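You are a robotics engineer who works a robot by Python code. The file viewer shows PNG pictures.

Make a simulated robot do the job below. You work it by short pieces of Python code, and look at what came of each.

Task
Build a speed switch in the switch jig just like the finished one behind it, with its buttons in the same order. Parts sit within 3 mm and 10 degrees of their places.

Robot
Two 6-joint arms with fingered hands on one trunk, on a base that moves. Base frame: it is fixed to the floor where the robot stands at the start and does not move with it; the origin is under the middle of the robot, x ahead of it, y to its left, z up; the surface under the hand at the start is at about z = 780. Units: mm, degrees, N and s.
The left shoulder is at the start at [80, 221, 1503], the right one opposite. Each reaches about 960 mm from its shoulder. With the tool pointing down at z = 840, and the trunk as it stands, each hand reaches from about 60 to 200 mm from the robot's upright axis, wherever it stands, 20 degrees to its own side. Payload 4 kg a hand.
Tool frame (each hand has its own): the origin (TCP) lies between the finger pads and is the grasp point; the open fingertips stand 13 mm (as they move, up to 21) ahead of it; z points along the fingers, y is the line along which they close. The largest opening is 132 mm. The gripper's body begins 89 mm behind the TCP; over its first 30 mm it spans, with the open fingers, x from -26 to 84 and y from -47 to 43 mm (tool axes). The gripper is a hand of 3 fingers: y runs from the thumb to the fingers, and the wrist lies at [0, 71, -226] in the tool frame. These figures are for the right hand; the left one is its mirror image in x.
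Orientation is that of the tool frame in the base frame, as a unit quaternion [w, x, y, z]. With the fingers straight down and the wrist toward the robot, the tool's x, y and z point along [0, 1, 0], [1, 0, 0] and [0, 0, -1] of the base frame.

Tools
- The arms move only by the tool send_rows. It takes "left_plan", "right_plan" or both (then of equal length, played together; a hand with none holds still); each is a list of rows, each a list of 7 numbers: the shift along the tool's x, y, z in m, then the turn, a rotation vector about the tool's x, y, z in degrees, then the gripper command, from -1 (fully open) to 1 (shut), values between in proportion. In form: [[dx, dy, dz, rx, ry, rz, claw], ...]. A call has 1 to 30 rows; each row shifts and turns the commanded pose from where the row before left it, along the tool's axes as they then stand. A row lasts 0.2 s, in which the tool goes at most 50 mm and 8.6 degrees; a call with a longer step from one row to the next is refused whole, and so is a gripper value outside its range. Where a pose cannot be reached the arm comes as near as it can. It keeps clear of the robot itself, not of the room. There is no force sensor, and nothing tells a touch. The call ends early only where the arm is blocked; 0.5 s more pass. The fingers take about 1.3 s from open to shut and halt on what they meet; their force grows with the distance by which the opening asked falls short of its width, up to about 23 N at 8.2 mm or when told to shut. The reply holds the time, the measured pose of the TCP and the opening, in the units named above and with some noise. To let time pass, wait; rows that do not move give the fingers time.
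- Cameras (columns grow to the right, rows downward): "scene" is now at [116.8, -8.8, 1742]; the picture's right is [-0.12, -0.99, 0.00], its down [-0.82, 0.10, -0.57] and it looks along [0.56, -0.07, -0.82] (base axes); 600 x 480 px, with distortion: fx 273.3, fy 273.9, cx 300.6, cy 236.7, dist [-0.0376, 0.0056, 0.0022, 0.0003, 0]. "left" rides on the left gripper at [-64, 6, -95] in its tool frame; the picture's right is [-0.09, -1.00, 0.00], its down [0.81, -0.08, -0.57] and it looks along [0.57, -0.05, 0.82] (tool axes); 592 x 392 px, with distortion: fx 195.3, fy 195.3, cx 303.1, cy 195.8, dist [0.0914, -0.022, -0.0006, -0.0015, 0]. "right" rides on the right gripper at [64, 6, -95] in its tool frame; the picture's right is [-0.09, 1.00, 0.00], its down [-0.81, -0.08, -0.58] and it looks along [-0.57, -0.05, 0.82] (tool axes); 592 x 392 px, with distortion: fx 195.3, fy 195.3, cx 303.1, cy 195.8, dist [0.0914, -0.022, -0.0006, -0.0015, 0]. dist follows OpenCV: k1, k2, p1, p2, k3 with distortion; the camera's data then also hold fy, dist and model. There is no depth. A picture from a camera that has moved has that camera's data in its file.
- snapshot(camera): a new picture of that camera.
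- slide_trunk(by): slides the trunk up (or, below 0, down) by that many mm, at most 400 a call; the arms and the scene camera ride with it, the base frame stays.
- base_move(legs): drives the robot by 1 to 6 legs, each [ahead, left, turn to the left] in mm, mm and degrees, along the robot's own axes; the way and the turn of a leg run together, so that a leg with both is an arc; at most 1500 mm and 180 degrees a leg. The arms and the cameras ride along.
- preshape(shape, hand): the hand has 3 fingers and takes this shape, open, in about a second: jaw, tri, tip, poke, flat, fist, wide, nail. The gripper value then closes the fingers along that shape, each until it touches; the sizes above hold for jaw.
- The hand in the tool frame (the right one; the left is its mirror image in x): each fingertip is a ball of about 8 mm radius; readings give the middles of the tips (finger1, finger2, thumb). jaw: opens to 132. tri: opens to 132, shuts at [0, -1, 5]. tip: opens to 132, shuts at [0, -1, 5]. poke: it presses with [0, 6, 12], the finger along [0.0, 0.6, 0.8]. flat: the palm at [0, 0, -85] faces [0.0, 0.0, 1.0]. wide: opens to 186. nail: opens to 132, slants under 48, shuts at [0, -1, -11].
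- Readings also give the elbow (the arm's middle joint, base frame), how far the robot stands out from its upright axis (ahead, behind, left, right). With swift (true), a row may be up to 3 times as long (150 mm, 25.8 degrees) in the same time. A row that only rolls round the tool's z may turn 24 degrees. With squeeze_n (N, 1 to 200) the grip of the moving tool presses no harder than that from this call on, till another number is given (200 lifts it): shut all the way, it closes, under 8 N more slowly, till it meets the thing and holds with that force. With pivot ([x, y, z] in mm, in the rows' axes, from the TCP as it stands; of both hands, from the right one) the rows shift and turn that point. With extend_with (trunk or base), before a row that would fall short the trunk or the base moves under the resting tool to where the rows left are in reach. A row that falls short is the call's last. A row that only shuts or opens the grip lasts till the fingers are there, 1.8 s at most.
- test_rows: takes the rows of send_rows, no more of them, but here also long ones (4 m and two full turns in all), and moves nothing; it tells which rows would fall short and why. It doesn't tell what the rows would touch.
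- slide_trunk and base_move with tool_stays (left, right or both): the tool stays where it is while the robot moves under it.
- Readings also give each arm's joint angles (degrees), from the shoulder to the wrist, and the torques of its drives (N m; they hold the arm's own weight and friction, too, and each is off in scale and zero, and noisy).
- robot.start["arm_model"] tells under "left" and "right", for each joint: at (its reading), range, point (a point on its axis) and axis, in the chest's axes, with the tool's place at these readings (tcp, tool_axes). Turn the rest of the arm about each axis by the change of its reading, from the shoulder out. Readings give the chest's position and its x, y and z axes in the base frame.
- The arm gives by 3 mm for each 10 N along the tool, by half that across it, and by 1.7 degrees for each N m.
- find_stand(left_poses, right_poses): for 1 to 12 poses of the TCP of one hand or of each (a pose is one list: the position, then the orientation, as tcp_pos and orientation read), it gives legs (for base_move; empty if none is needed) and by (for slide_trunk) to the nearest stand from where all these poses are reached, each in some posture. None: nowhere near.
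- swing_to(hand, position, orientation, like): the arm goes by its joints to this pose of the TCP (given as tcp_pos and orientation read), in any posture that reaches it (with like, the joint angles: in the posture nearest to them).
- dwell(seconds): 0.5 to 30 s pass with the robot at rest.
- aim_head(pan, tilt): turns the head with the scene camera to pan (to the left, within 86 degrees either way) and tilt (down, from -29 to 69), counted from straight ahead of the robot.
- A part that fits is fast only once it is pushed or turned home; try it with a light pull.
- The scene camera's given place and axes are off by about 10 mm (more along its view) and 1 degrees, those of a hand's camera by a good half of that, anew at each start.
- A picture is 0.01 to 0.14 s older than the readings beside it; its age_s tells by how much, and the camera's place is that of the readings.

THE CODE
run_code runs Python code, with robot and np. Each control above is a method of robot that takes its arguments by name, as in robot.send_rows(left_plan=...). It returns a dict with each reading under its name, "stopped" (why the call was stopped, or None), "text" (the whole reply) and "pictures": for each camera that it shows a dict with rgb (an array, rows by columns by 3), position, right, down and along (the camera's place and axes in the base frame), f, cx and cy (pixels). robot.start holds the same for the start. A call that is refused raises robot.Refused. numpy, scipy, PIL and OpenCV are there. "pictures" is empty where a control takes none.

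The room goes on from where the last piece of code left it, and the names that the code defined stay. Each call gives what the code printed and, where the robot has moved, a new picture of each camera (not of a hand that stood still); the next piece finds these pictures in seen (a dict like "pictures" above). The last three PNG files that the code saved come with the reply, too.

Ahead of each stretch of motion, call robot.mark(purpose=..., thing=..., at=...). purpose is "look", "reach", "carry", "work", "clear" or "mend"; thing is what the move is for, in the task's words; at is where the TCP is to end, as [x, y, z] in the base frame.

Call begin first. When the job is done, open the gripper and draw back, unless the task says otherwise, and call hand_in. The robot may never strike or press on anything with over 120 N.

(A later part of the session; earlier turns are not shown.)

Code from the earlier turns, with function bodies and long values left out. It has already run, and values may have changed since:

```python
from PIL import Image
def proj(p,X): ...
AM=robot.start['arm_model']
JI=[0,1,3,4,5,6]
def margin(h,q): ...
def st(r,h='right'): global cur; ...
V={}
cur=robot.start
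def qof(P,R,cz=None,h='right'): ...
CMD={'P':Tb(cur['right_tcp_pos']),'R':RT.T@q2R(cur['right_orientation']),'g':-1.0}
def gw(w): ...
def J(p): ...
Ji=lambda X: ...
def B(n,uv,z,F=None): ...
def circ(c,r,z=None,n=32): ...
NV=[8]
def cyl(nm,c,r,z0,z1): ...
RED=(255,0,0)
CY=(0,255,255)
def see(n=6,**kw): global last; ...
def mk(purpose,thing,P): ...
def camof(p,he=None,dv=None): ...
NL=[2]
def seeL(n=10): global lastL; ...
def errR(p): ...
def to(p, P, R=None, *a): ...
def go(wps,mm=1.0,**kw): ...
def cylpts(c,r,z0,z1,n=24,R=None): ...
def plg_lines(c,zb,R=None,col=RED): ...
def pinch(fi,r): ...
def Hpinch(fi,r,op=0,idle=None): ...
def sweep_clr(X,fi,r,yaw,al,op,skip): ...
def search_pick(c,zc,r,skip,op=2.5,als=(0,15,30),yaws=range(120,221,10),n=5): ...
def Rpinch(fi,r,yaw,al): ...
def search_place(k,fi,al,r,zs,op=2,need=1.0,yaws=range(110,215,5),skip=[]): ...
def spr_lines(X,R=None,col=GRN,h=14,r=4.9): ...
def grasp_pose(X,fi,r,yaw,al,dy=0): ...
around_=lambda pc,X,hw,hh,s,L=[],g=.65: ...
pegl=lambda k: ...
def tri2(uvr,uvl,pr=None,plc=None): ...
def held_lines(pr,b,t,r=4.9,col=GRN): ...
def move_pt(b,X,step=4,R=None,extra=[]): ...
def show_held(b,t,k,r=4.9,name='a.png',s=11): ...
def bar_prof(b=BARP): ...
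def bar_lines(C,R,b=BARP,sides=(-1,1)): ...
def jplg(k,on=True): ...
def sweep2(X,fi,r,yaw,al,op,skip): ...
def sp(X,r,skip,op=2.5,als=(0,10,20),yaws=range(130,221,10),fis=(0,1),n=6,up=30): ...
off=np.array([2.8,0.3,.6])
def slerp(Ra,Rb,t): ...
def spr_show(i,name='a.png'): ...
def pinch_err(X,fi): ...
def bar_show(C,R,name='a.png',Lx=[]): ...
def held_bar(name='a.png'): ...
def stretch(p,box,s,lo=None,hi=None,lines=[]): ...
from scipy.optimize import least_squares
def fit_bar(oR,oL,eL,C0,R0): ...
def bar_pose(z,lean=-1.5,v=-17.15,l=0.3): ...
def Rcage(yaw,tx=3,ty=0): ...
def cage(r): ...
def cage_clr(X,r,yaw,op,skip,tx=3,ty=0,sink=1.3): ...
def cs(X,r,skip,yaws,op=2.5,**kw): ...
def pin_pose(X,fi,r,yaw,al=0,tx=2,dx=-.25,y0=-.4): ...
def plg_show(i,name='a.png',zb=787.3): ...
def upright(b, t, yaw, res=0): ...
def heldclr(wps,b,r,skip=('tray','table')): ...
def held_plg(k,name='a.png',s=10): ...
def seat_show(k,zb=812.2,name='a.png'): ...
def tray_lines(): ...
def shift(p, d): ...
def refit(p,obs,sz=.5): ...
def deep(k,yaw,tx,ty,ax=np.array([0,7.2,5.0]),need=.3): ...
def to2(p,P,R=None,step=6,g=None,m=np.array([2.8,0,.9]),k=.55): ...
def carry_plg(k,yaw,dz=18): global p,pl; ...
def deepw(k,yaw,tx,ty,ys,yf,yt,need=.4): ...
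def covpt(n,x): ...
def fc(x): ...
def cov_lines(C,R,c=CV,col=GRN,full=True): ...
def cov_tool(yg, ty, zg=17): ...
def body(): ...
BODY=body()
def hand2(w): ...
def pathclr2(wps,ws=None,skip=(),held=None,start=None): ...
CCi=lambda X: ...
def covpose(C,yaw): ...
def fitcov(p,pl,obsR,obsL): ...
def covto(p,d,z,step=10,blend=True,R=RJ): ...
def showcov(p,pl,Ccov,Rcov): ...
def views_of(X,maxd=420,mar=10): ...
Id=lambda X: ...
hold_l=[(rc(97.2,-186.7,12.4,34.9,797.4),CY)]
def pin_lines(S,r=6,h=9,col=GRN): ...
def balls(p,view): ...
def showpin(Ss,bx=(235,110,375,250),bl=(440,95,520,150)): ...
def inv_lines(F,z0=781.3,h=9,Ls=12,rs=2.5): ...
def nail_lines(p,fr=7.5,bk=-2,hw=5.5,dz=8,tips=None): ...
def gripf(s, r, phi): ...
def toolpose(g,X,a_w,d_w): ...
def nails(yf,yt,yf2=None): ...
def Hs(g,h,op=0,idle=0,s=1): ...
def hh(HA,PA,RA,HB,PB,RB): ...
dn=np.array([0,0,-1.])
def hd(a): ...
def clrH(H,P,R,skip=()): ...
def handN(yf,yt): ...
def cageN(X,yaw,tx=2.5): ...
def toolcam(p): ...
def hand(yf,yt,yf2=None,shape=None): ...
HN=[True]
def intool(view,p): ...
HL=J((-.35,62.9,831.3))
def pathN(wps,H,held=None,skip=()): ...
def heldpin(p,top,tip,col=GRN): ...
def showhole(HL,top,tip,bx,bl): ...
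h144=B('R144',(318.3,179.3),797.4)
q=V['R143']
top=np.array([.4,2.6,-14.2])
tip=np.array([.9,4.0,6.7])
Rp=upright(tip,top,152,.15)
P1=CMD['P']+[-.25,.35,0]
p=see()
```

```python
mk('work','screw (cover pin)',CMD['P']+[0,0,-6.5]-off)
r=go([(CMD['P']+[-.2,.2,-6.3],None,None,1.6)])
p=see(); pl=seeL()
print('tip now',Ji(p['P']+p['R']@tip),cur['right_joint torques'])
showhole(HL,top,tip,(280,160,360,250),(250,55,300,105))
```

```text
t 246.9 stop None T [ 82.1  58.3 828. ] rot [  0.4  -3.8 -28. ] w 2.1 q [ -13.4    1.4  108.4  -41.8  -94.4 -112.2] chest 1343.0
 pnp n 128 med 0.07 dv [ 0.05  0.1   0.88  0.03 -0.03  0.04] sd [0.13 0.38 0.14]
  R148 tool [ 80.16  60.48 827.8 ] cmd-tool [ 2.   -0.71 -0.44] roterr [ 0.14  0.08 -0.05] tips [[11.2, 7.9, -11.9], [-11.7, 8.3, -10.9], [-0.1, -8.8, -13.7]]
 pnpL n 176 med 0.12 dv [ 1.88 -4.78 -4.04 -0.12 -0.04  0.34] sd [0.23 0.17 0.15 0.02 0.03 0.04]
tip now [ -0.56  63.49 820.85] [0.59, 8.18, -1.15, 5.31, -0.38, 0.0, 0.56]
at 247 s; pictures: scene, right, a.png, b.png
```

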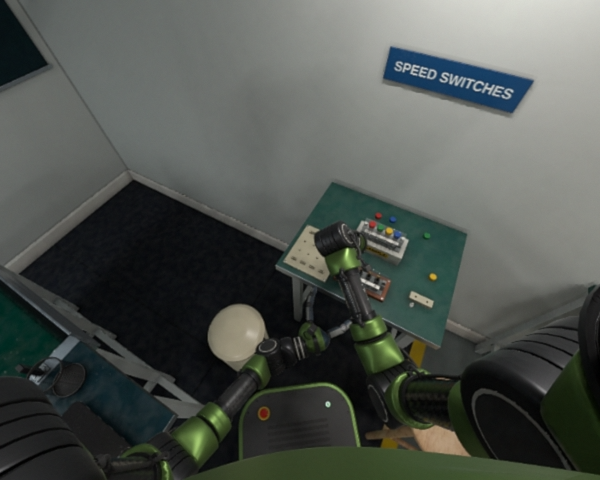

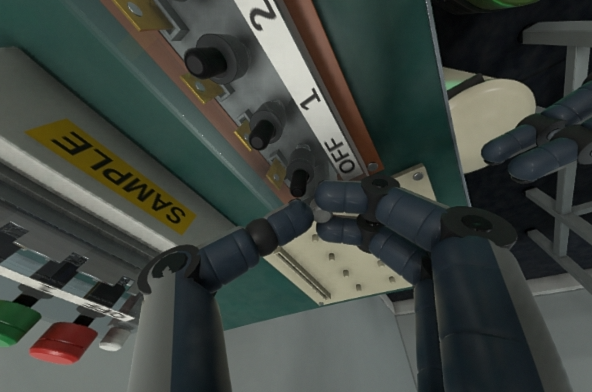

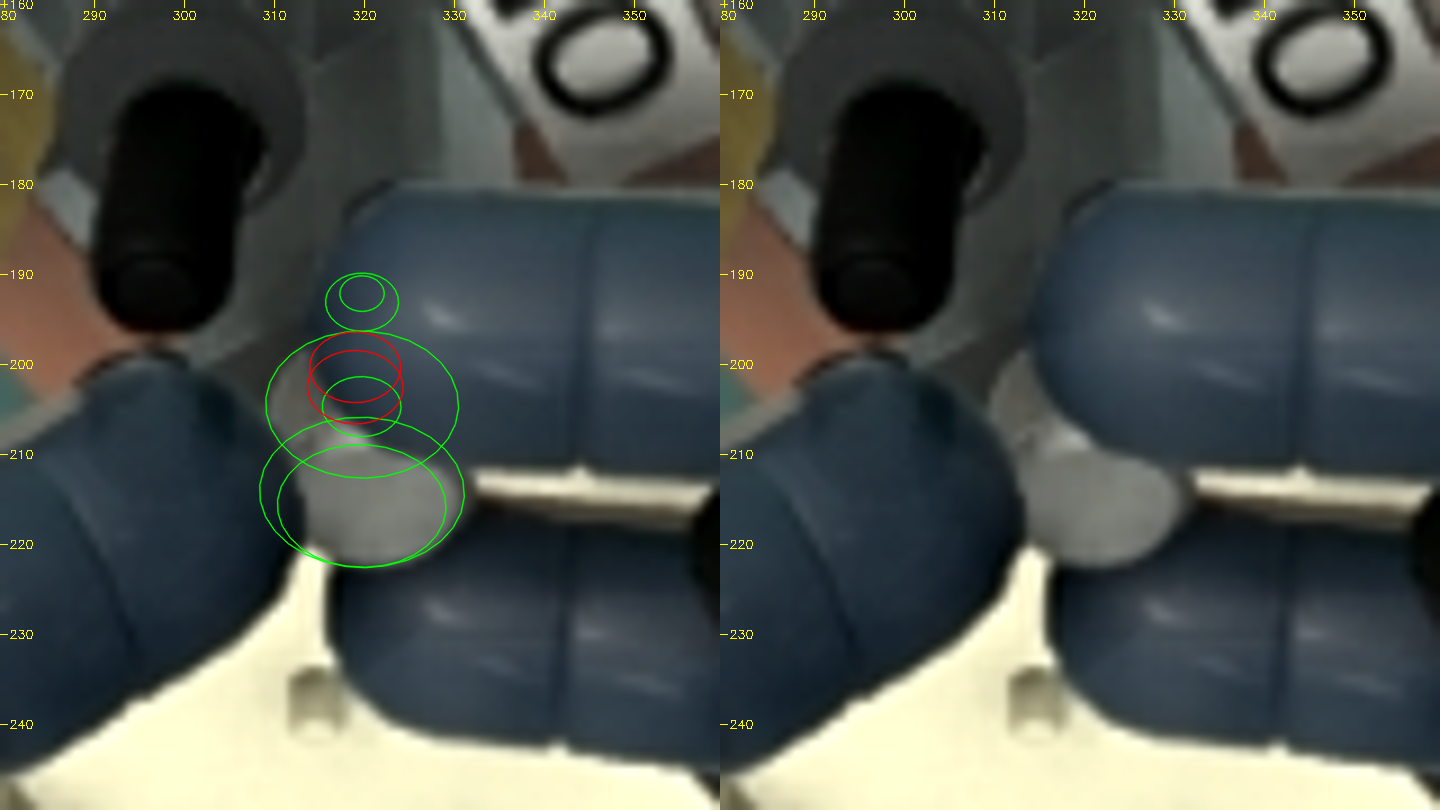

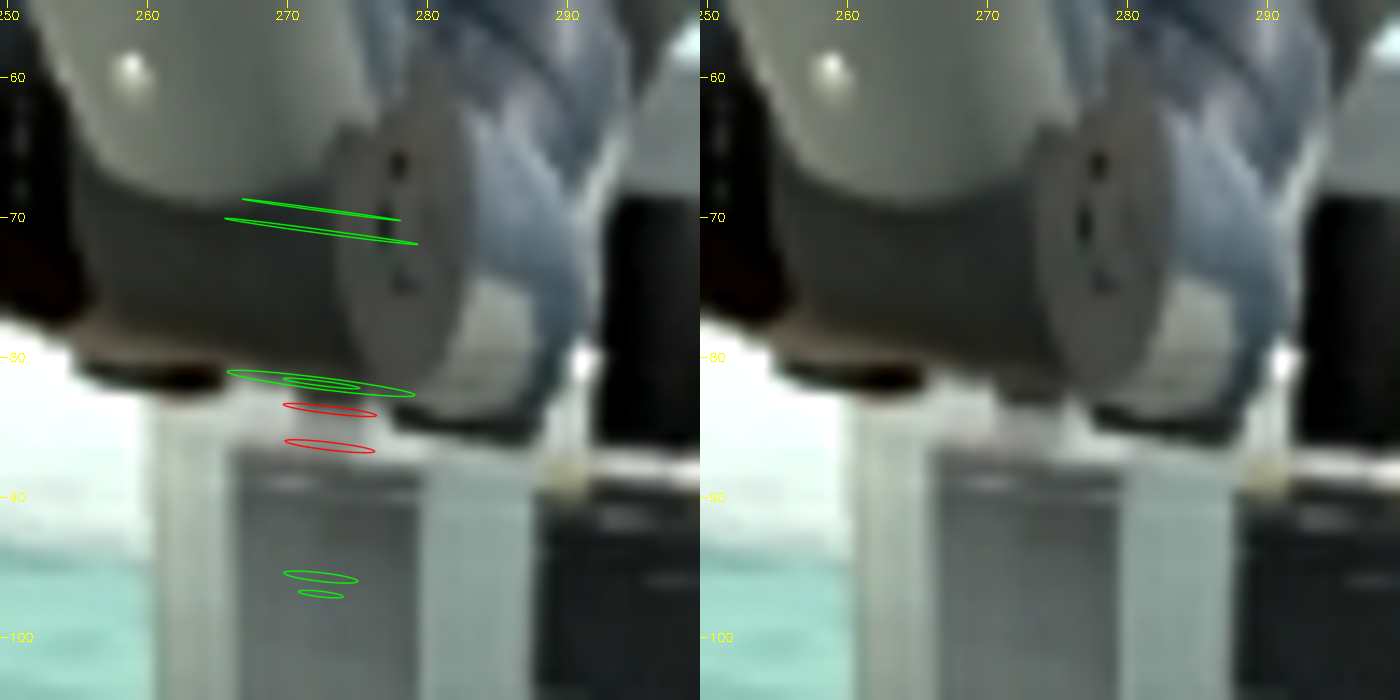

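```python
mk('clear','screw (cover pin)',CMD['P']+[0,0,13]-off)
r=go([(None,None,gw(13),30),(CMD['P']+[0,0,13],None,gw(15),5)])
p=see(); pl=seeL()
PT=lambda l,z=840.4: J((-.35,l,z))
def showseat(l,bx,bl,z=840.4):
    L=pin_lines(PT(l,z))
    Image.fromarray(np.concatenate([stretch(p,bx,9,lines=L),stretch(p,bx,9)],1)).save('a.png')
    Image.fromarray(np.concatenate([stretch(pl,bl,14,lines=L),stretch(pl,bl,14)],1)).save('b.png')
showseat(62.9,(280,160,360,240),(250,50,300,100))
```

```text
t 248.6 stop None T [ 82.   59.1 838.4] rot [  0.4  -3.8 -28. ] w 15.5 q [ -13.2    1.9  109.8  -41.8  -95.8 -113.6] chest 1342.9
 pnp n 156 med 0.09 dv [-0.47 -0.04 -0.23 -0.03  0.01  0.01] sd [0.13 0.26 0.14]
  R149 tool [ 80.94  59.81 839.12] cmd-tool [ 1.22 -0.04  1.23] roterr [ 0.18  0.08 -0.  ] tips [[12.1, 16.0, -10.5], [-11.9, 14.6, -10.7], [0.0, -17.2, -11.9]]
 pnpL n 208 med 0.15 dv [ 1.87 -4.74 -4.02 -0.12 -0.04  0.34] sd [0.23 0.17 0.14 0.02 0.03 0.04]
at 249 s; pictures: scene, right, a.png, b.png
```

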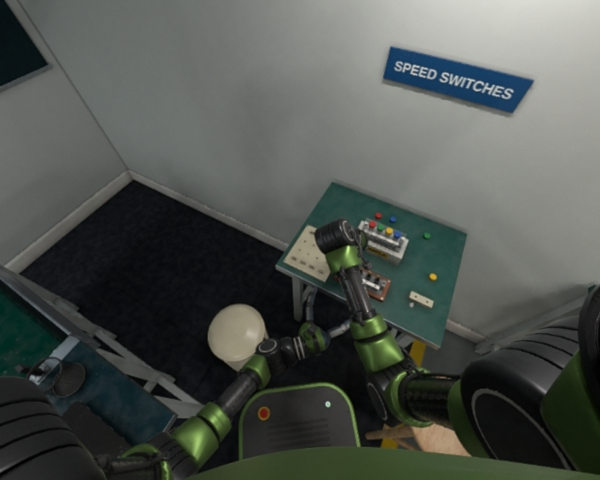

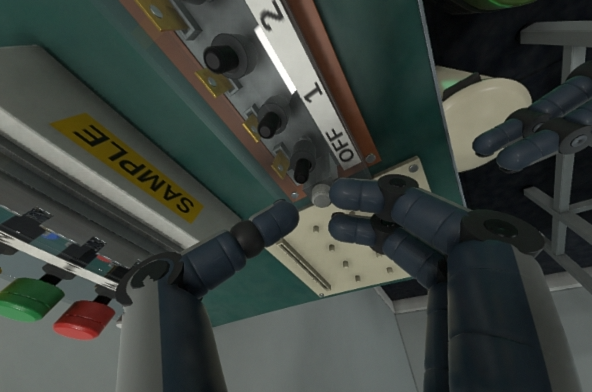

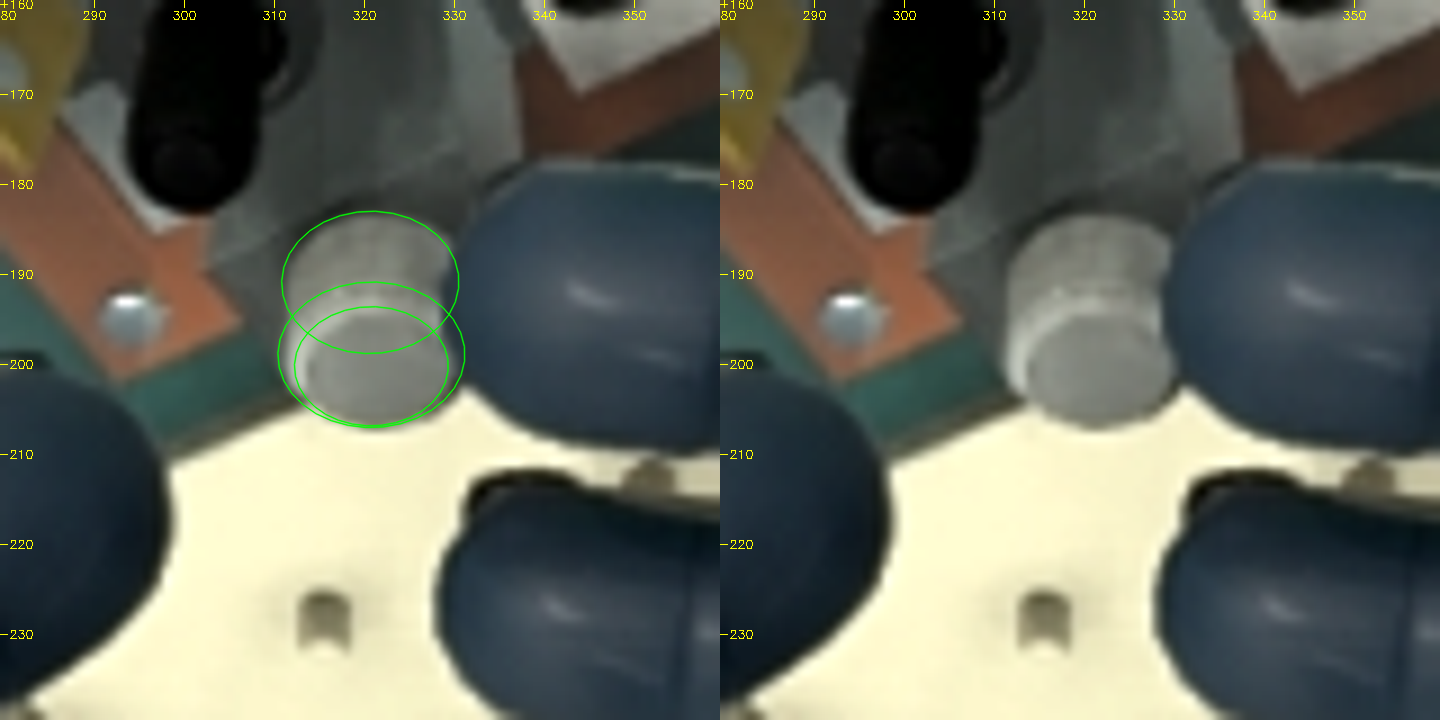

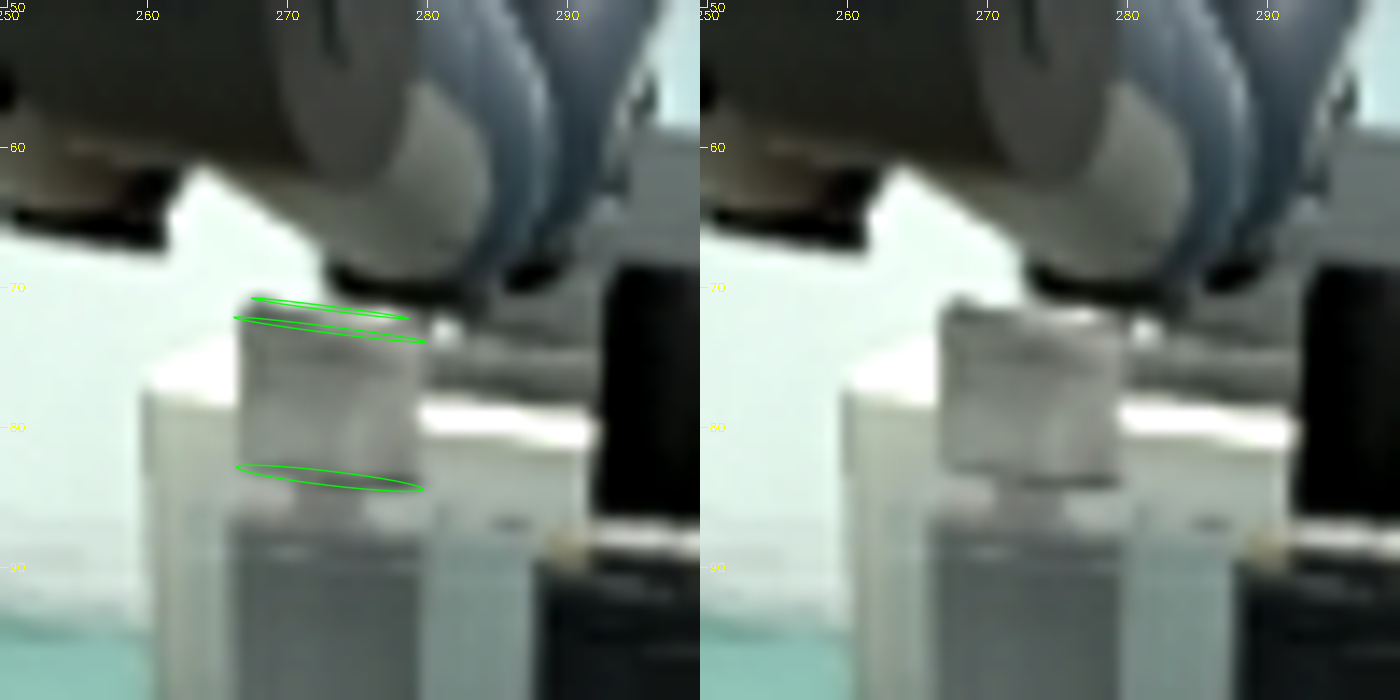

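```python
cyl('pinL',PT(62.9)[:2],6,831,840.4)
Rq=p['R']; cf=np.array([12,13.5,-3.3])
Pq=PT(62.9)-Rq@cf; print(Pq,p['P'])
mk('work','screw (cover pin)',Pq)
wps=[to(p,Pq+[0,0,3],None,10),to(p,Pq+[0,0,-3.5],None,2.2)]
pathN(wps,np.r_[handN(15.5,-16.5),BODY],skip=('pinL',))
t0=np.array(cur['right_joint torques'])
r=go(wps)
p=see(); pl=seeL()
print(t0,cur['right_joint torques'])
showseat(62.9,(290,160,370,240),(250,50,300,100))
```

```text
[ 94.58  65.17 838.22] [ 80.94  59.81 839.12]
5 clear 11:jcover 11:jps0 10:jcover 7:jcover 5:jcover
 margin [20, 20, 20, 20, 21]
t 249.9 stop None T [ 94.5  64.6 836.2] rot [  0.6  -3.6 -28.1] w 15.1 q [ -12.4    3.7  107.3  -41.5  -94.6 -113.7] chest 1342.5
 pnp n 155 med 0.08 dv [-1.12 -0.34  1.09 -0.02 -0.02 -0.08] sd [0.14 0.19 0.12]
  R150 tool [ 93.74  65.61 836.91] cmd-tool [ 2.06 -0.49 -0.96] roterr [0.24 0.05 0.03] tips [[12.1, 14.7, -11.7], [-11.9, 14.6, -10.7], [0.0, -17.2, -11.9]]
 pnpL n 192 med 0.14 dv [ 1.73 -4.74 -4.03 -0.12 -0.06  0.35] sd [0.23 0.18 0.15 0.02 0.03 0.04]
[ 1.07 10.15 -1.17  6.23 -0.57 -0.02  0.47] [1.46, 8.94, -1.37, 4.65, -0.37, 0.12, 0.58]
at 250 s; pictures: scene, right, a.png, b.png
```

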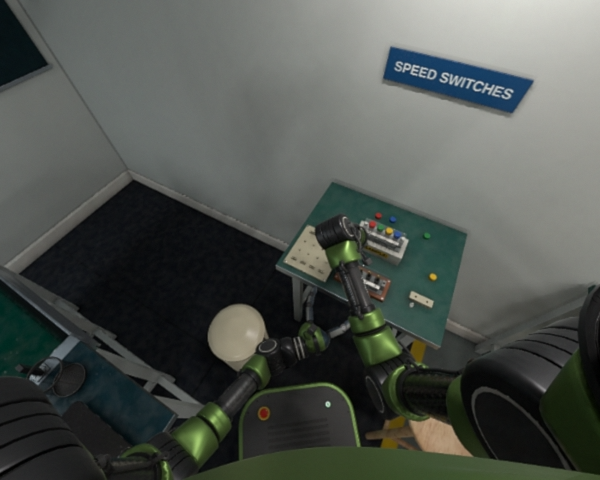

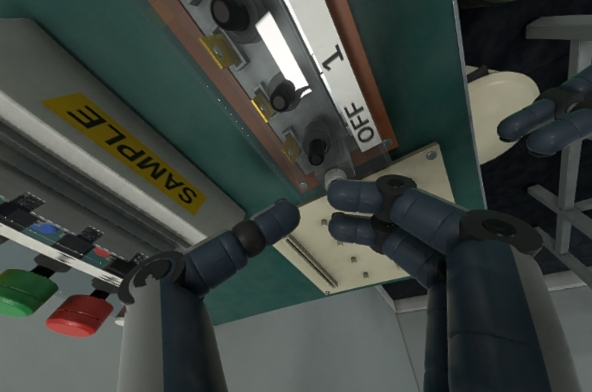

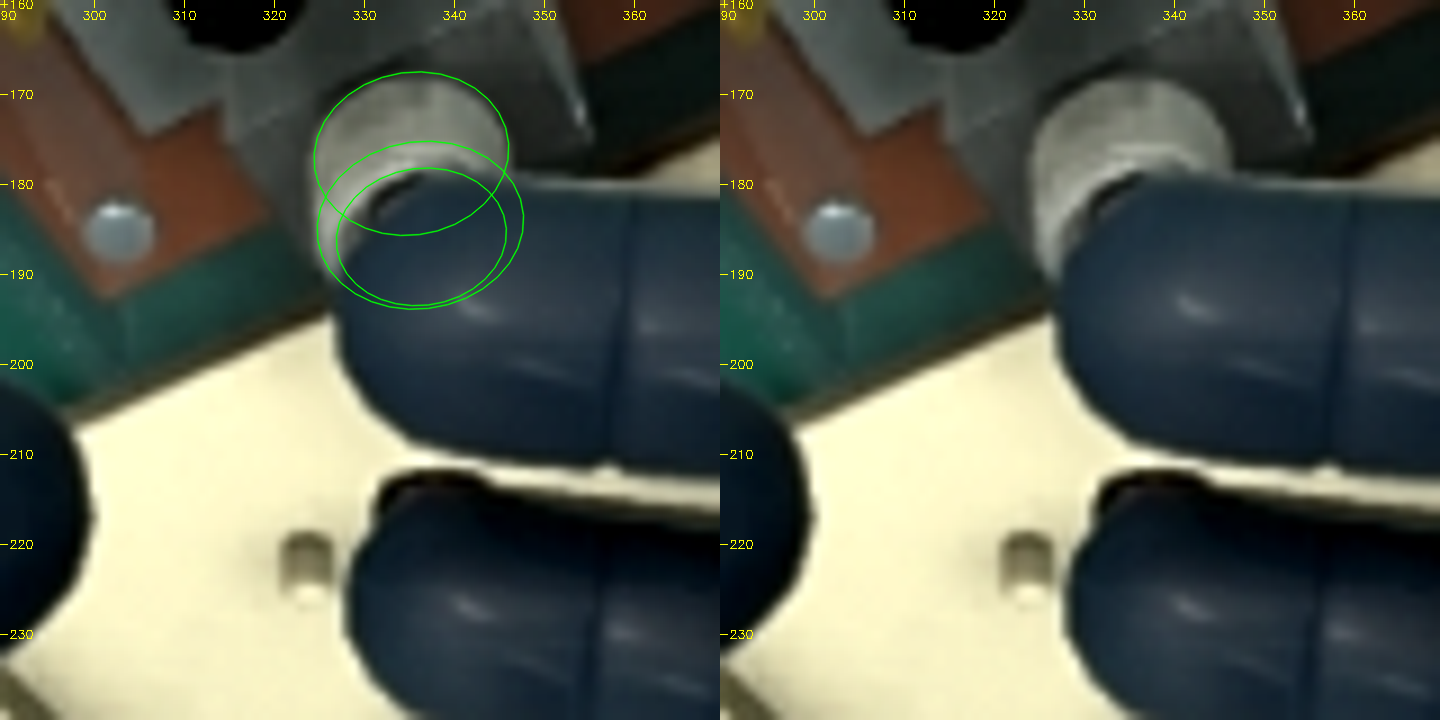

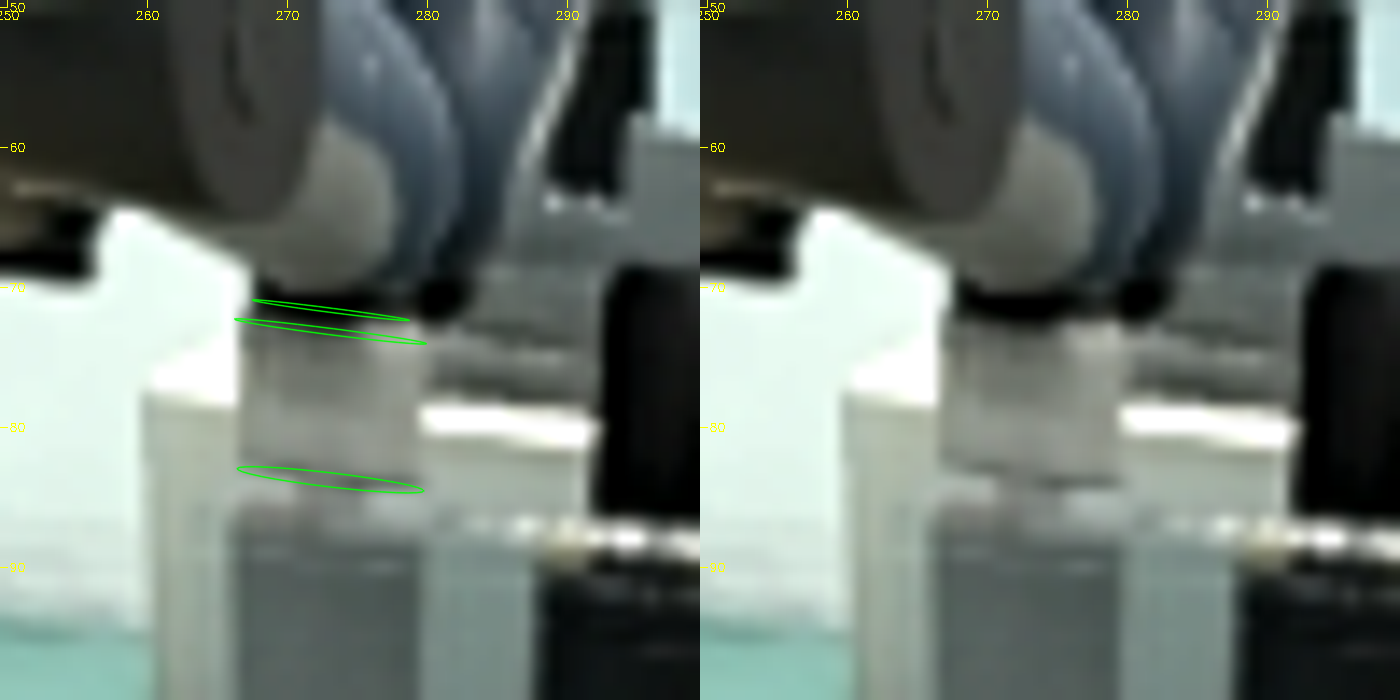

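```python
BT={'red':np.array([354,42.]),'green':np.array([350,-143.]),'yellow':np.array([196,-201.]),'blue':np.array([363,-11.])}
def btn_lines(c,z0=781.3,h=13,r=10.5,col=CY): return [(circ((c[0],c[1],z0),r),col),(circ((c[0],c[1],z0+h),r),col)]
rows=[]
for nm,vs in (('red',['R126','R129','R1','R0']),('blue',['R126','R129','R138','R0']),('green',['R134','R141','R144','R0']),('yellow',['R134','R138','R144','L%d'%(NL[0]-1)])):
    ims=[]
    for v in vs:
        u_=proj(camof(V[v]),np.r_[BT[nm],788.]); b=(int(np.clip(u_[0]-28,0,592-56)),int(np.clip(u_[1]-24,0,392-48)))
        ims.append(stretch(V[v],(b[0],b[1],b[0]+56,b[1]+48),7,lo=0,hi=200,lines=btn_lines(BT[nm])))
    rows.append(np.concatenate(ims,1))
Image.fromarray(np.concatenate(rows,0)).save('a.png')
```

```text
at 250 s; pictures: a.png
```

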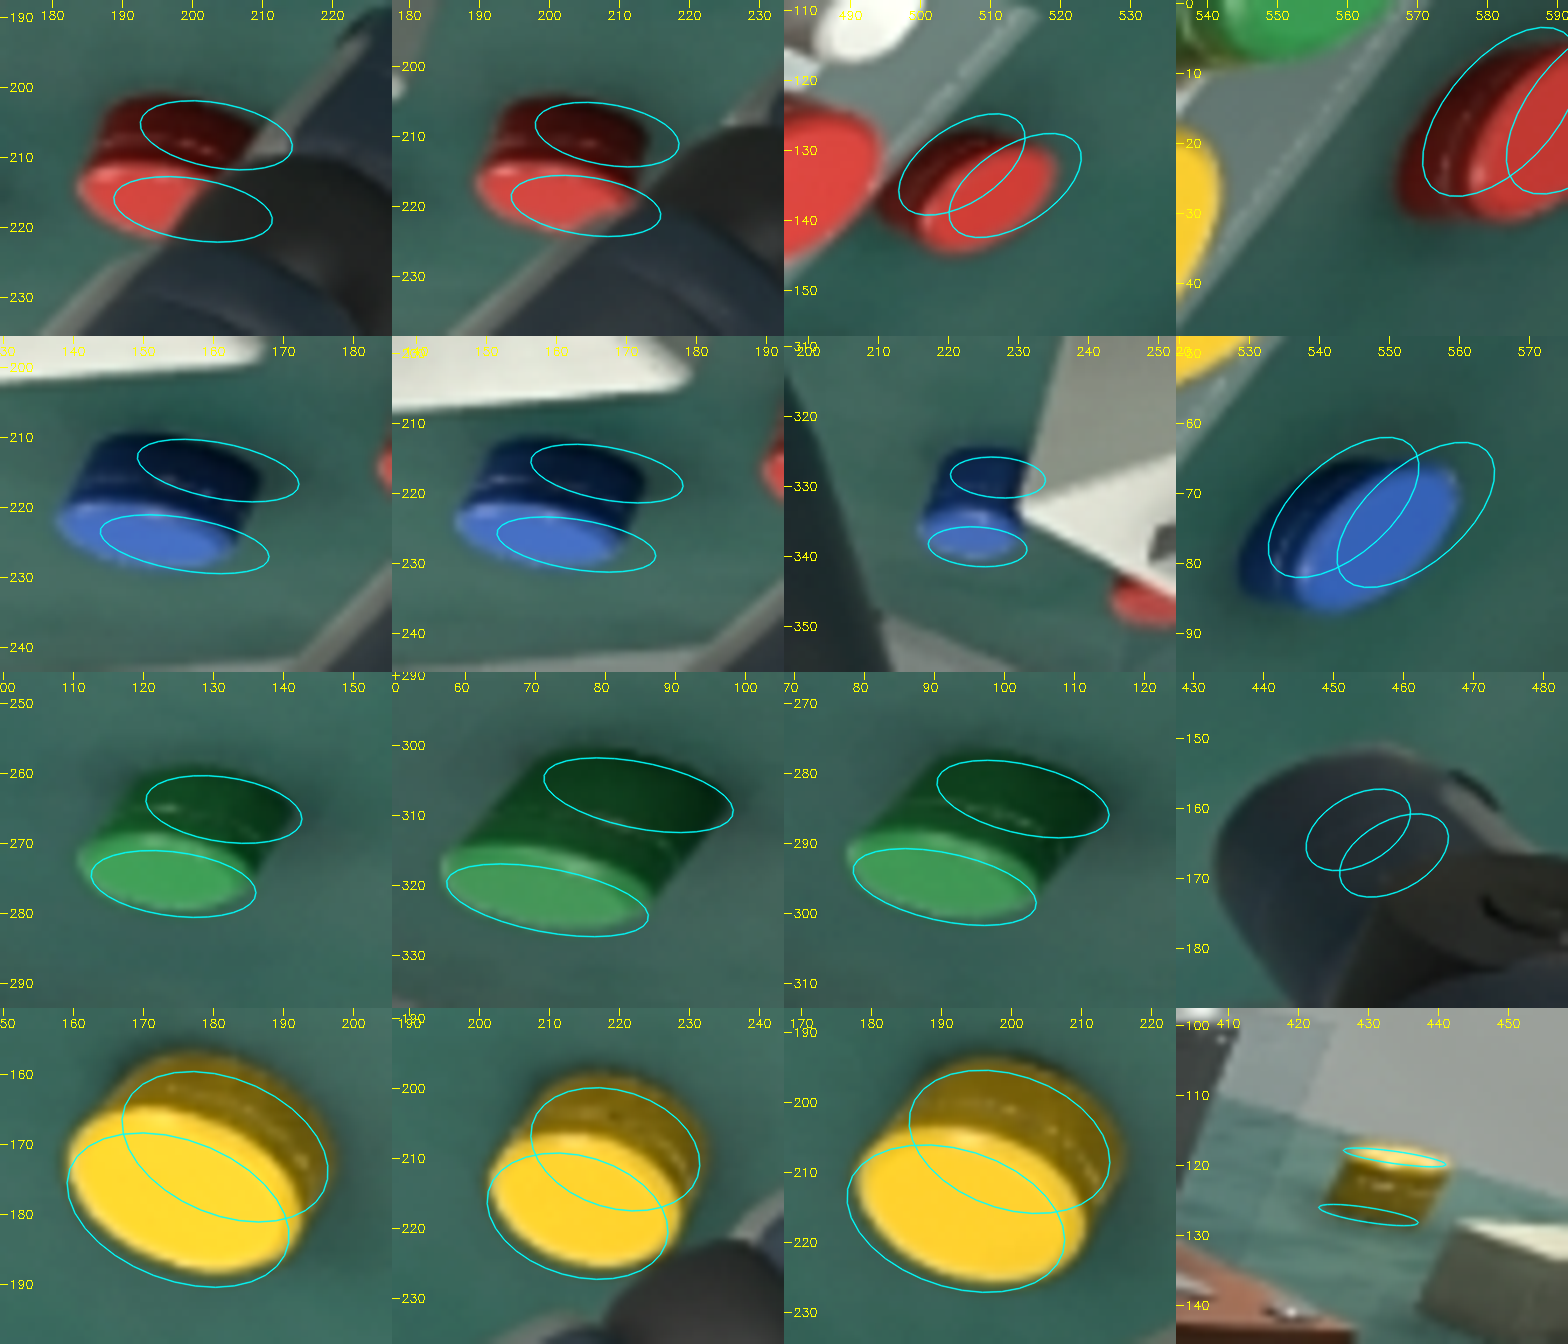

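```python
from scipy.spatial import ConvexHull
from scipy.ndimage import map_coordinates
TH=np.linspace(0,2*np.pi,60,endpoint=False)
def btn_pts(r,h,ch=1.6):
    return np.concatenate([np.c_[rr*np.cos(TH),rr*np.sin(TH),np.full(60,z)] for rr,z in ((r,0),(r,h-ch),(r-ch*.35,h-ch*.35),(r-ch,h))])
def colfeat(rgb,nm):
    a=rgb.astype(float); R_,G_,B_=a[...,0],a[...,1],a[...,2]; s=R_+G_+B_+25
    return {'red':(R_-G_)/s,'blue':(B_-(G_+R_)/2)/s,'yellow':(R_+.3*G_-1.3*B_)/s,'green':(G_-B_)/s}[nm]
def sil_edges(c,F,X,rng=3,thr=.012,mask=None):
    uv=proj(c,X); hl=ConvexHull(uv).vertices; P_=uv[hl]; out=[]
    for i in range(len(hl)):
        a,b=P_[i],P_[(i+1)%len(hl)]; Ln_=np.linalg.norm(b-a)
        if Ln_<1e-6: continue
        n=np.array([b[1]-a[1],a[0]-b[0]])/Ln_
        for t in (np.arange(max(1,int(Ln_/1.2)))+.5)/max(1,int(Ln_/1.2)):
            m=a+(b-a)*t; s=np.arange(-rng,rng+.01,.25); q=m+s[:,None]*n
            if q.min()<1 or q[:,0].max()>590 or q[:,1].max()>390: continue
            if mask is not None and mask[int(m[1]),int(m[0])]: continue
            v=map_coordinates(F,[q[:,1],q[:,0]],order=1); g=-np.gradient(v); k=np.argmax(g)
            if g[k]<thr or k<2 or k>len(s)-3: continue
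            w=np.clip(g-.4*g[k],0,None)*(abs(s-s[k])<1.6); out.append((hl[i],hl[(i+1)%len(hl)],t,n,m+n*(w@s/w.sum())))
    return out
def fitbtn(nm,vs,c0,dims=(10.9,13.),free=False,z0=781.3):
    x=np.r_[c0,dims]
    for rg in (6,3,2):
        ob=[(camof(V[v]),sil_edges(camof(V[v]),colfeat(V[v]['rgb'],nm),btn_pts(x[2],x[3])+[x[0],x[1],z0],rg,.006)) for v in vs]
        def f(y):
            X=btn_pts(y[2],y[3])+[y[0],y[1],z0]; r=[]
            for c,E in ob:
                uv=proj(c,X); r+=[(uv[i]+(uv[j]-uv[i])*t-m)@n for i,j,t,n,m in E]
            return np.r_[r,(y[2:]-dims)*(.01 if free else 100)]
        s=least_squares(f,x,loss='soft_l1',f_scale=.3); x=s.x
    print(nm,x.round(2),len(s.fun),np.median(abs(s.fun)).round(2)); return x
for nm,vs,c0 in (('red',['R126','R129','R1'],(352,37)),('blue',['R126','R129','R138','R0'],(361,-16)),('green',['R134','R141','R144'],(351,-145)),('yellow',['R134','R138','R144','L%d'%(NL[0]-1)],(195,-203))):
    x=fitbtn(nm,vs,c0,free=True); BT[nm]=fitbtn(nm,vs,x[:2])[:2]
```

```text
red [352.52  37.4   10.17  13.57] 209 0.21
red [353.31  37.5   10.9   13.  ] 204 0.24
blue [360.76 -15.66  10.33  13.84] 309 0.24
blue [361.25 -15.66  10.9   13.  ] 299 0.34
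green [ 349.36 -144.97   10.32   13.61] 267 0.23
green [ 350.11 -144.54   10.9    13.  ] 261 0.44
yellow [ 194.57 -201.83   11.12   13.86] 282 0.35
yellow [ 195.02 -201.65   11.11   13.  ] 290 0.55
at 250 s; pictures: none, as the robot has not moved
```

```python
BT={'red':np.array([352.7,37.4]),'blue':np.array([360.8,-15.7]),'green':np.array([349.5,-144.9]),'yellow':np.array([194.7,-201.8])}
HN[0]=False
RB=10.8
for nm in BT: cyl('b'+nm,BT[nm],RB,781,795)
cB,yfB,ytB=cage(RB); print(cB,yfB,ytB)
for nm in BT:
    row=[]
    for yaw in range(0,360,15):
        R=Rcage(yaw,2); P=np.r_[BT[nm],791.2]-R@cB; q=qof(P,R); m=margin('right',q); m2=margin('right',qof(P+[0,0,40],R))
        if m>-15: row.append('%d:%d/%d(j%d)'%(yaw,m,m2,np.argmin(np.minimum(q[JI]-np.array(AM['right']['range'])[JI][:,0],np.array(AM['right']['range'])[JI][:,1]-q[JI]))+1))
    print(nm,row)
for nm in ('red','blue','green'):
  for s in (1,-1):
    for gam in (10,20,30):
        g=gripf(s,RB,gam); row=[]
        for az in range(0,360,15):
            P,R=toolpose(g,np.r_[BT[nm],791.5],hd(az),dn); q=qof(P,R); m=margin('right',q)
            if m>3: row.append('%d:m%d/%d c%.0f q6 %d'%(az,m,margin('right',qof(P+[0,0,40],R)),clrH(Hs(g,'right',4,0,s),P,R,('b'+nm,'table'))[0],q[6]))
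        print(nm,s,gam,row)
```

```text
[0.   2.24 4.4 ] 16.455631569396207 -17.05563156939621
red ['120:20/29(j3)', '135:34/35(j3)', '150:42/42(j3)', '165:38/35(j6)', '180:20/18(j6)', '195:0/0(j6)', '210:4/3(j6)', '225:24/21(j6)', '240:42/38(j6)', '255:41/41(j3)', '270:32/34(j3)', '285:12/28(j3)']
blue ['105:17/23(j3)', '120:34/29(j3)', '135:42/36(j5)', '150:48/43(j3)', '165:32/29(j6)', '180:13/12(j6)', '195:-6/-6(j6)', '210:10/9(j6)', '225:29/26(j6)', '240:46/43(j6)', '255:43/37(j5)', '270:35/30(j3)', '285:22/24(j3)']
green ['60:14/4(j5)', '75:16/9(j5)', '90:21/15(j5)', '105:28/22(j5)', '120:35/30(j5)', '135:43/37(j5)', '150:34/31(j6)', '165:17/15(j6)', '180:-1/-2(j6)', '195:5/4(j6)', '210:23/21(j6)', '225:40/37(j6)', '240:40/34(j5)', '255:33/27(j5)', '270:25/20(j5)', '285:19/13(j5)', '300:15/7(j5)', '315:11/3(j3)']
yellow ['45:-12/-17(j5)', '60:-5/-10(j5)', '75:2/-2(j5)', '90:10/5(j5)', '105:19/13(j5)', '120:27/22(j5)', '135:35/29(j5)', '150:25/23(j6)', '165:8/7(j6)', '180:-6/-7(j6)', '195:10/9(j6)', '210:27/25(j6)', '225:34/28(j5)', '240:26/21(j5)', '255:18/13(j5)', '270:9/4(j5)', '285:1/-3(j5)', '300:-6/-11(j5)', '315:-12/-18(j5)']
red 1 10 ['120:m30/23 c4 q6 -66', '135:m36/30 c7 q6 -81', '150:m43/37 c12 q6 -96', '165:m50/44 c22 q6 -112', '180:m41/38 c27 q6 -130', '195:m22/20 c28 q6 -149', '225:m3/0 c13 q6 168', '240:m22/18 c1 q6 149', '255:m36/35 c-6 q6 132', '270:m22/38 c-6 q6 114']
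red 1 20 ['90:m19/12 c-19 q6 -34', '105:m24/18 c-12 q6 -50', '120:m31/26 c-11 q6 -65', '135:m40/34 c-10 q6 -80', '150:m48/42 c-0 q6 -96', '165:m54/48 c15 q6 -114', '180:m38/37 c27 q6 -133', '195:m17/18 c30 q6 -154', '225:m7/3 c0 q6 164', '240:m24/20 c-15 q6 144']
red 1 30 ['75:m17/9 c-25 q6 -14', '90:m21/15 c-28 q6 -31', '105:m28/23 c-22 q6 -46', '120:m37/32 c-24 q6 -61', '135:m46/41 c-19 q6 -77', '150:m54/48 c-7 q6 -95', '165:m56/54 c10 q6 -115', '180:m34/34 c26 q6 -137', '195:m12/14 c32 q6 -159', '225:m12/7 c-10 q6 153']
red -1 10 ['135:m26/40 c19 q6 -118', '150:m36/31 c25 q6 -135', '165:m18/14 c26 q6 -153', '195:m5/5 c12 q6 166', '210:m26/24 c8 q6 145', '225:m45/42 c4 q6 126', '240:m49/43 c5 q6 109', '255:m41/35 c7 q6 93', '270:m34/28 c4 q6 78', '285:m29/21 c5 q6 63']
red -1 20 ['165:m23/17 c27 q6 -148', '180:m3/0 c20 q6 -168', '210:m21/22 c10 q6 150', '225:m42/40 c8 q6 129', '240:m53/47 c9 q6 110', '255:m46/40 c9 q6 93', '270:m38/32 c4 q6 77', '285:m30/24 c5 q6 62', '300:m23/17 c9 q6 47', '315:m19/11 c16 q6 31']
red -1 30 ['180:m11/3 c21 q6 -160', '210:m16/18 c11 q6 155', '225:m38/38 c11 q6 133', '240:m59/53 c12 q6 111', '255:m53/47 c10 q6 91', '270:m44/39 c5 q6 74', '285:m35/30 c4 q6 58', '300:m26/21 c8 q6 43', '315:m19/13 c14 q6 27', '330:m17/8 c13 q6 10']
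blue 1 10 ['105:m24/17 c4 q6 -57', '120:m29/23 c6 q6 -72', '135:m36/31 c6 q6 -87', '150:m44/38 c4 q6 -102', '165:m51/45 c7 q6 -118', '180:m35/33 c12 q6 -136', '195:m15/14 c18 q6 -156', '225:m8/6 c5 q6 163', '240:m26/23 c-7 q6 145', '255:m39/39 c-14 q6 128', '270:m26/36 c-14 q6 111']
blue 1 20 ['75:m16/7 c-10 q6 -24', '90:m19/12 c-10 q6 -41', '105:m25/19 c-3 q6 -56', '120:m33/27 c-4 q6 -71', '135:m41/35 c-1 q6 -86', '150:m49/43 c8 q6 -102', '165:m51/49 c9 q6 -120', '180:m31/31 c13 q6 -140', '195:m11/12 c19 q6 -160', '225:m12/8 c-8 q6 159', '240:m26/24 c-23 q6 140']
blue 1 30 ['60:m16/5 c-16 q6 -2', '75:m15/9 c-21 q6 -21', '90:m21/16 c-21 q6 -36', '105:m30/25 c-16 q6 -51', '120:m39/34 c-16 q6 -67', '135:m48/42 c-10 q6 -83', '150:m56/49 c2 q6 -102', '165:m49/48 c11 q6 -122', '180:m27/28 c14 q6 -144', '195:m5/8 c20 q6 -166', '225:m11/11 c-18 q6 148']
blue -1 10 ['120:m23/35 c10 q6 -108', '135:m37/41 c18 q6 -125', '150:m29/25 c26 q6 -142', '165:m11/9 c29 q6 -160', '195:m12/11 c14 q6 159', '210:m31/30 c9 q6 140', '225:m50/46 c9 q6 121', '240:m45/39 c10 q6 105', '255:m38/32 c4 q6 89', '270:m30/24 c3 q6 75', '285:m25/18 c6 q6 60']
blue -1 20 ['150:m22/27 c24 q6 -137', '165:m15/10 c27 q6 -156', '195:m7/8 c19 q6 164', '210:m28/27 c19 q6 143', '225:m48/46 c14 q6 123', '240:m50/44 c7 q6 105', '255:m42/37 c2 q6 88', '270:m34/29 c2 q6 73', '285:m26/21 c7 q6 58', '300:m19/13 c13 q6 44', '315:m16/8 c20 q6 27']
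blue -1 30 ['210:m23/25 c20 q6 148', '225:m45/45 c11 q6 126', '240:m57/50 c4 q6 105', '255:m50/44 c-0 q6 86', '270:m41/35 c1 q6 69', '285:m31/26 c7 q6 54', '300:m23/17 c14 q6 39', '315:m16/10 c18 q6 23', '330:m15/6 c21 q6 6']
green 1 10 ['60:m8/0 c26 q6 -29', '75:m10/4 c28 q6 -44', '90:m15/10 c23 q6 -59', '105:m22/17 c32 q6 -73', '120:m30/25 c51 q6 -87', '135:m38/33 c44 q6 -101', '150:m45/40 c42 q6 -116', '165:m38/35 c45 q6 -133', '180:m19/18 c43 q6 -152', '225:m20/17 c17 q6 151', '240:m36/32 c4 q6 135', '255:m37/32 c-2 q6 120', '270:m31/25 c-2 q6 106', '285:m26/19 c4 q6 92']
green 1 20 ['45:m4/-3 c2 q6 -9', '60:m6/0 c13 q6 -26', '75:m12/6 c15 q6 -41', '90:m19/14 c10 q6 -55', '105:m27/22 c30 q6 -70', '120:m36/30 c46 q6 -84', '135:m44/38 c41 q6 -100', '150:m51/44 c43 q6 -117', '165:m35/34 c48 q6 -136', '180:m15/16 c43 q6 -156', '210:m5/2 c25 q6 166', '225:m21/17 c4 q6 150', '240:m37/32 c-12 q6 134', '255:m23/30 c-20 q6 118']
green 1 30 ['30:m9/-2 c7 q6 13', '45:m5/-1 c-16 q6 -4', '60:m9/3 c-8 q6 -20', '75:m16/11 c-5 q6 -35', '90:m25/20 c6 q6 -50', '105:m34/29 c28 q6 -65', '120:m44/38 c40 q6 -80', '135:m51/45 c40 q6 -98', '150:m53/50 c46 q6 -118', '165:m32/32 c52 q6 -139', '180:m11/13 c43 q6 -160', '210:m8/4 c18 q6 163', '225:m26/19 c-7 q6 145']
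green -1 10 ['75:m22/15 c32 q6 -82', '90:m28/21 c41 q6 -97', '105:m33/27 c41 q6 -111', '120:m40/34 c41 q6 -126', '135:m30/27 c42 q6 -141', '150:m14/11 c41 q6 -157', '180:m7/7 c34 q6 164', '195:m26/25 c25 q6 145', '210:m44/42 c20 q6 127', '225:m43/37 c20 q6 111', '240:m35/30 c26 q6 96', '255:m27/22 c31 q6 82', '270:m20/14 c28 q6 68', '285:m13/7 c28 q6 54', '300:m9/2 c34 q6 39', '315:m8/-1 c23 q6 23']
green -1 20 ['120:m30/32 c22 q6 -124', '135:m31/27 c27 q6 -140', '150:m15/12 c35 q6 -156', '180:m3/5 c34 q6 168', '195:m23/23 c30 q6 148', '210:m42/41 c30 q6 129', '225:m48/42 c35 q6 110', '240:m41/35 c43 q6 94', '255:m33/27 c47 q6 79', '270:m24/19 c45 q6 64', '285:m16/11 c35 q6 50', '300:m10/4 c31 q6 35', '315:m5/-1 c36 q6 20', '330:m5/-3 c30 q6 3']
green -1 30 ['150:m19/13 c25 q6 -152', '195:m19/20 c36 q6 152', '210:m39/39 c37 q6 132', '225:m55/49 c29 q6 111', '240:m49/43 c27 q6 91', '255:m40/35 c27 q6 74', '270:m31/26 c35 q6 59', '285:m21/16 c30 q6 45', '300:m13/8 c29 q6 30', '315:m7/1 c37 q6 15', '330:m5/-2 c49 q6 -1']
at 250 s; pictures: none, as the robot has not moved
```

```python
def btn_pose(X,yaw,tx=1.5): R=Rcage(yaw,tx); return np.array(X,float)-R@cB,R
Pg,Rg=btn_pose(np.r_[BT['red'],791.3],162)
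mk('reach','red button',Pg)
r=go([(CMD['P']+[2,0,14],None,None,7),(np.array([122,62,888.]),slerp(CMD['R'],Rg,.4),gw(40),22)])
r=robot.preshape(shape='tip',hand='right'); st(r); CMD['g']=-1
wps=[(np.array([175,55,925.]),Rg,gw(70),35),(np.array([270,45,925.]),None,gw(40),45),(Pg+off+[-20,0,85],None,gw(32),40),(Pg+off+[0,0,42],None,gw(30),25),(Pg+off+[0,0,30],None,None,12)]
pathclr2(wps)
```

```text
t 251.7 stop None T [122.2  60.8 885.8] rot [  0.1  -1.6 -24.1] w 39.8 q [  -8.3    8.7  110.5  -38.   -97.9 -125.1] chest 1342.5
t 252.6 stop None T [122.2  60.8 885.8] rot [  0.1  -1.6 -24.1] w 129.5 q [  -8.3    8.7  110.5  -38.1  -97.8 -125. ] chest 1342.5
11 clear 11:samplebtn 22 22 25 23 20 29 40 42 32 21
 margin [18, 18, 20, 23, 26, 30, 34, 35, 37, 39, 40]
at 253 s; pictures: scene, right
```

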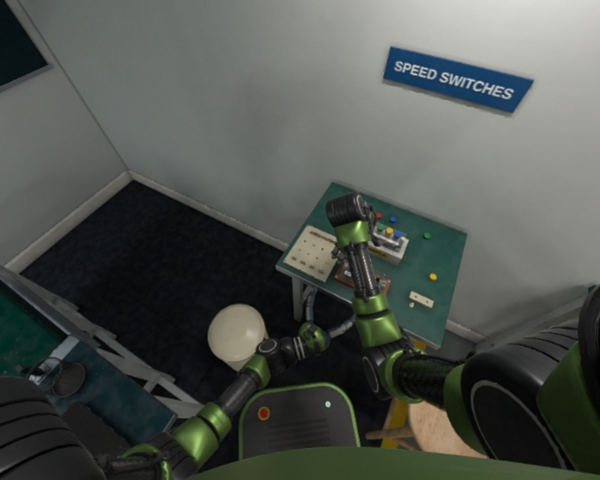

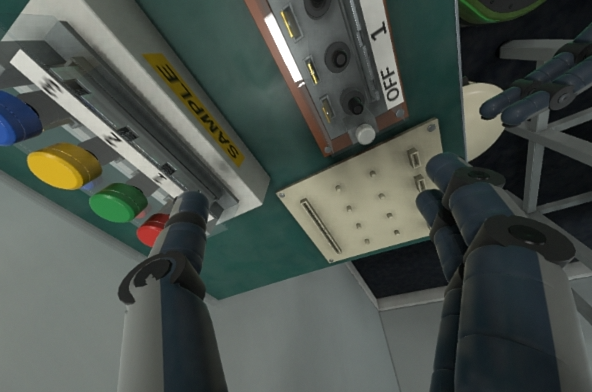

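```python
wps=[(np.array([135,58,922.]),slerp(CMD['R'],Rg,.6),gw(80),22),(np.array([200,50,932.]),Rg,gw(45),40),(np.array([280,44,925.]),None,gw(36),45),(Pg+off+[-18,0,85],None,gw(32),40),(Pg+off+[0,0,42],None,gw(30),25),(Pg+off+[0,0,28],None,None,14)]
pathclr2(wps)
r=go(wps)
p=see()
def showbtn(nm,half=45,s=9):
    u_=proj(camof(p),np.r_[BT[nm],790.]); b=(int(u_[0]-half),int(u_[1]-half),int(u_[0]+half),int(u_[1]+half))
    L=[(circ(np.r_[BT[nm],z],r_),CY) for z,r_ in ((781.3,RB),(793.4,RB),(795,RB-1.6))]
    Image.fromarray(stretch(p,b,s,lo=0,hi=200,lines=L+balls(p,p))).save('a.png')
x=fitbtn('red',['R%d'%(NV[0]-1)],BT['red'],dims=(10.8,13.7),free=True)
x=fitbtn('red',['R%d'%(NV[0]-1)],BT['red'],dims=(10.8,13.7))
showbtn('red',55)
```

```text
11 clear 27 39 27 29 27 25 30 42 43 32 20
 margin [16, 15, 17, 19, 23, 27, 32, 35, 37, 39, 40]
t 256.0 stop None T [357.2  35.  821.4] rot [  0.4   1.6 -18.3] w 28.9 q [  10.6   36.3   57.9  -27.3  -66.5 -132.5] chest 1341.6
 pnp n 41 med 0.06 dv [-0.24 -0.37  0.29  0.05  0.03 -0.  ] sd [0.3  0.48 0.4 ]
  R151 tool [354.83  35.04 821.44] cmd-tool [2.91 1.93 2.8 ] roterr [ 0.02  0.19 -0.25] tips [[12.1, 22.1, 4.7], [-12.4, 23.0, 5.3], [0.7, -24.1, 4.0]]
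red [353.27  38.14  11.43  12.16] 74 0.15
red [353.17  37.56  10.8   13.7 ] 76 0.39
at 256 s; pictures: scene, right, a.png
```

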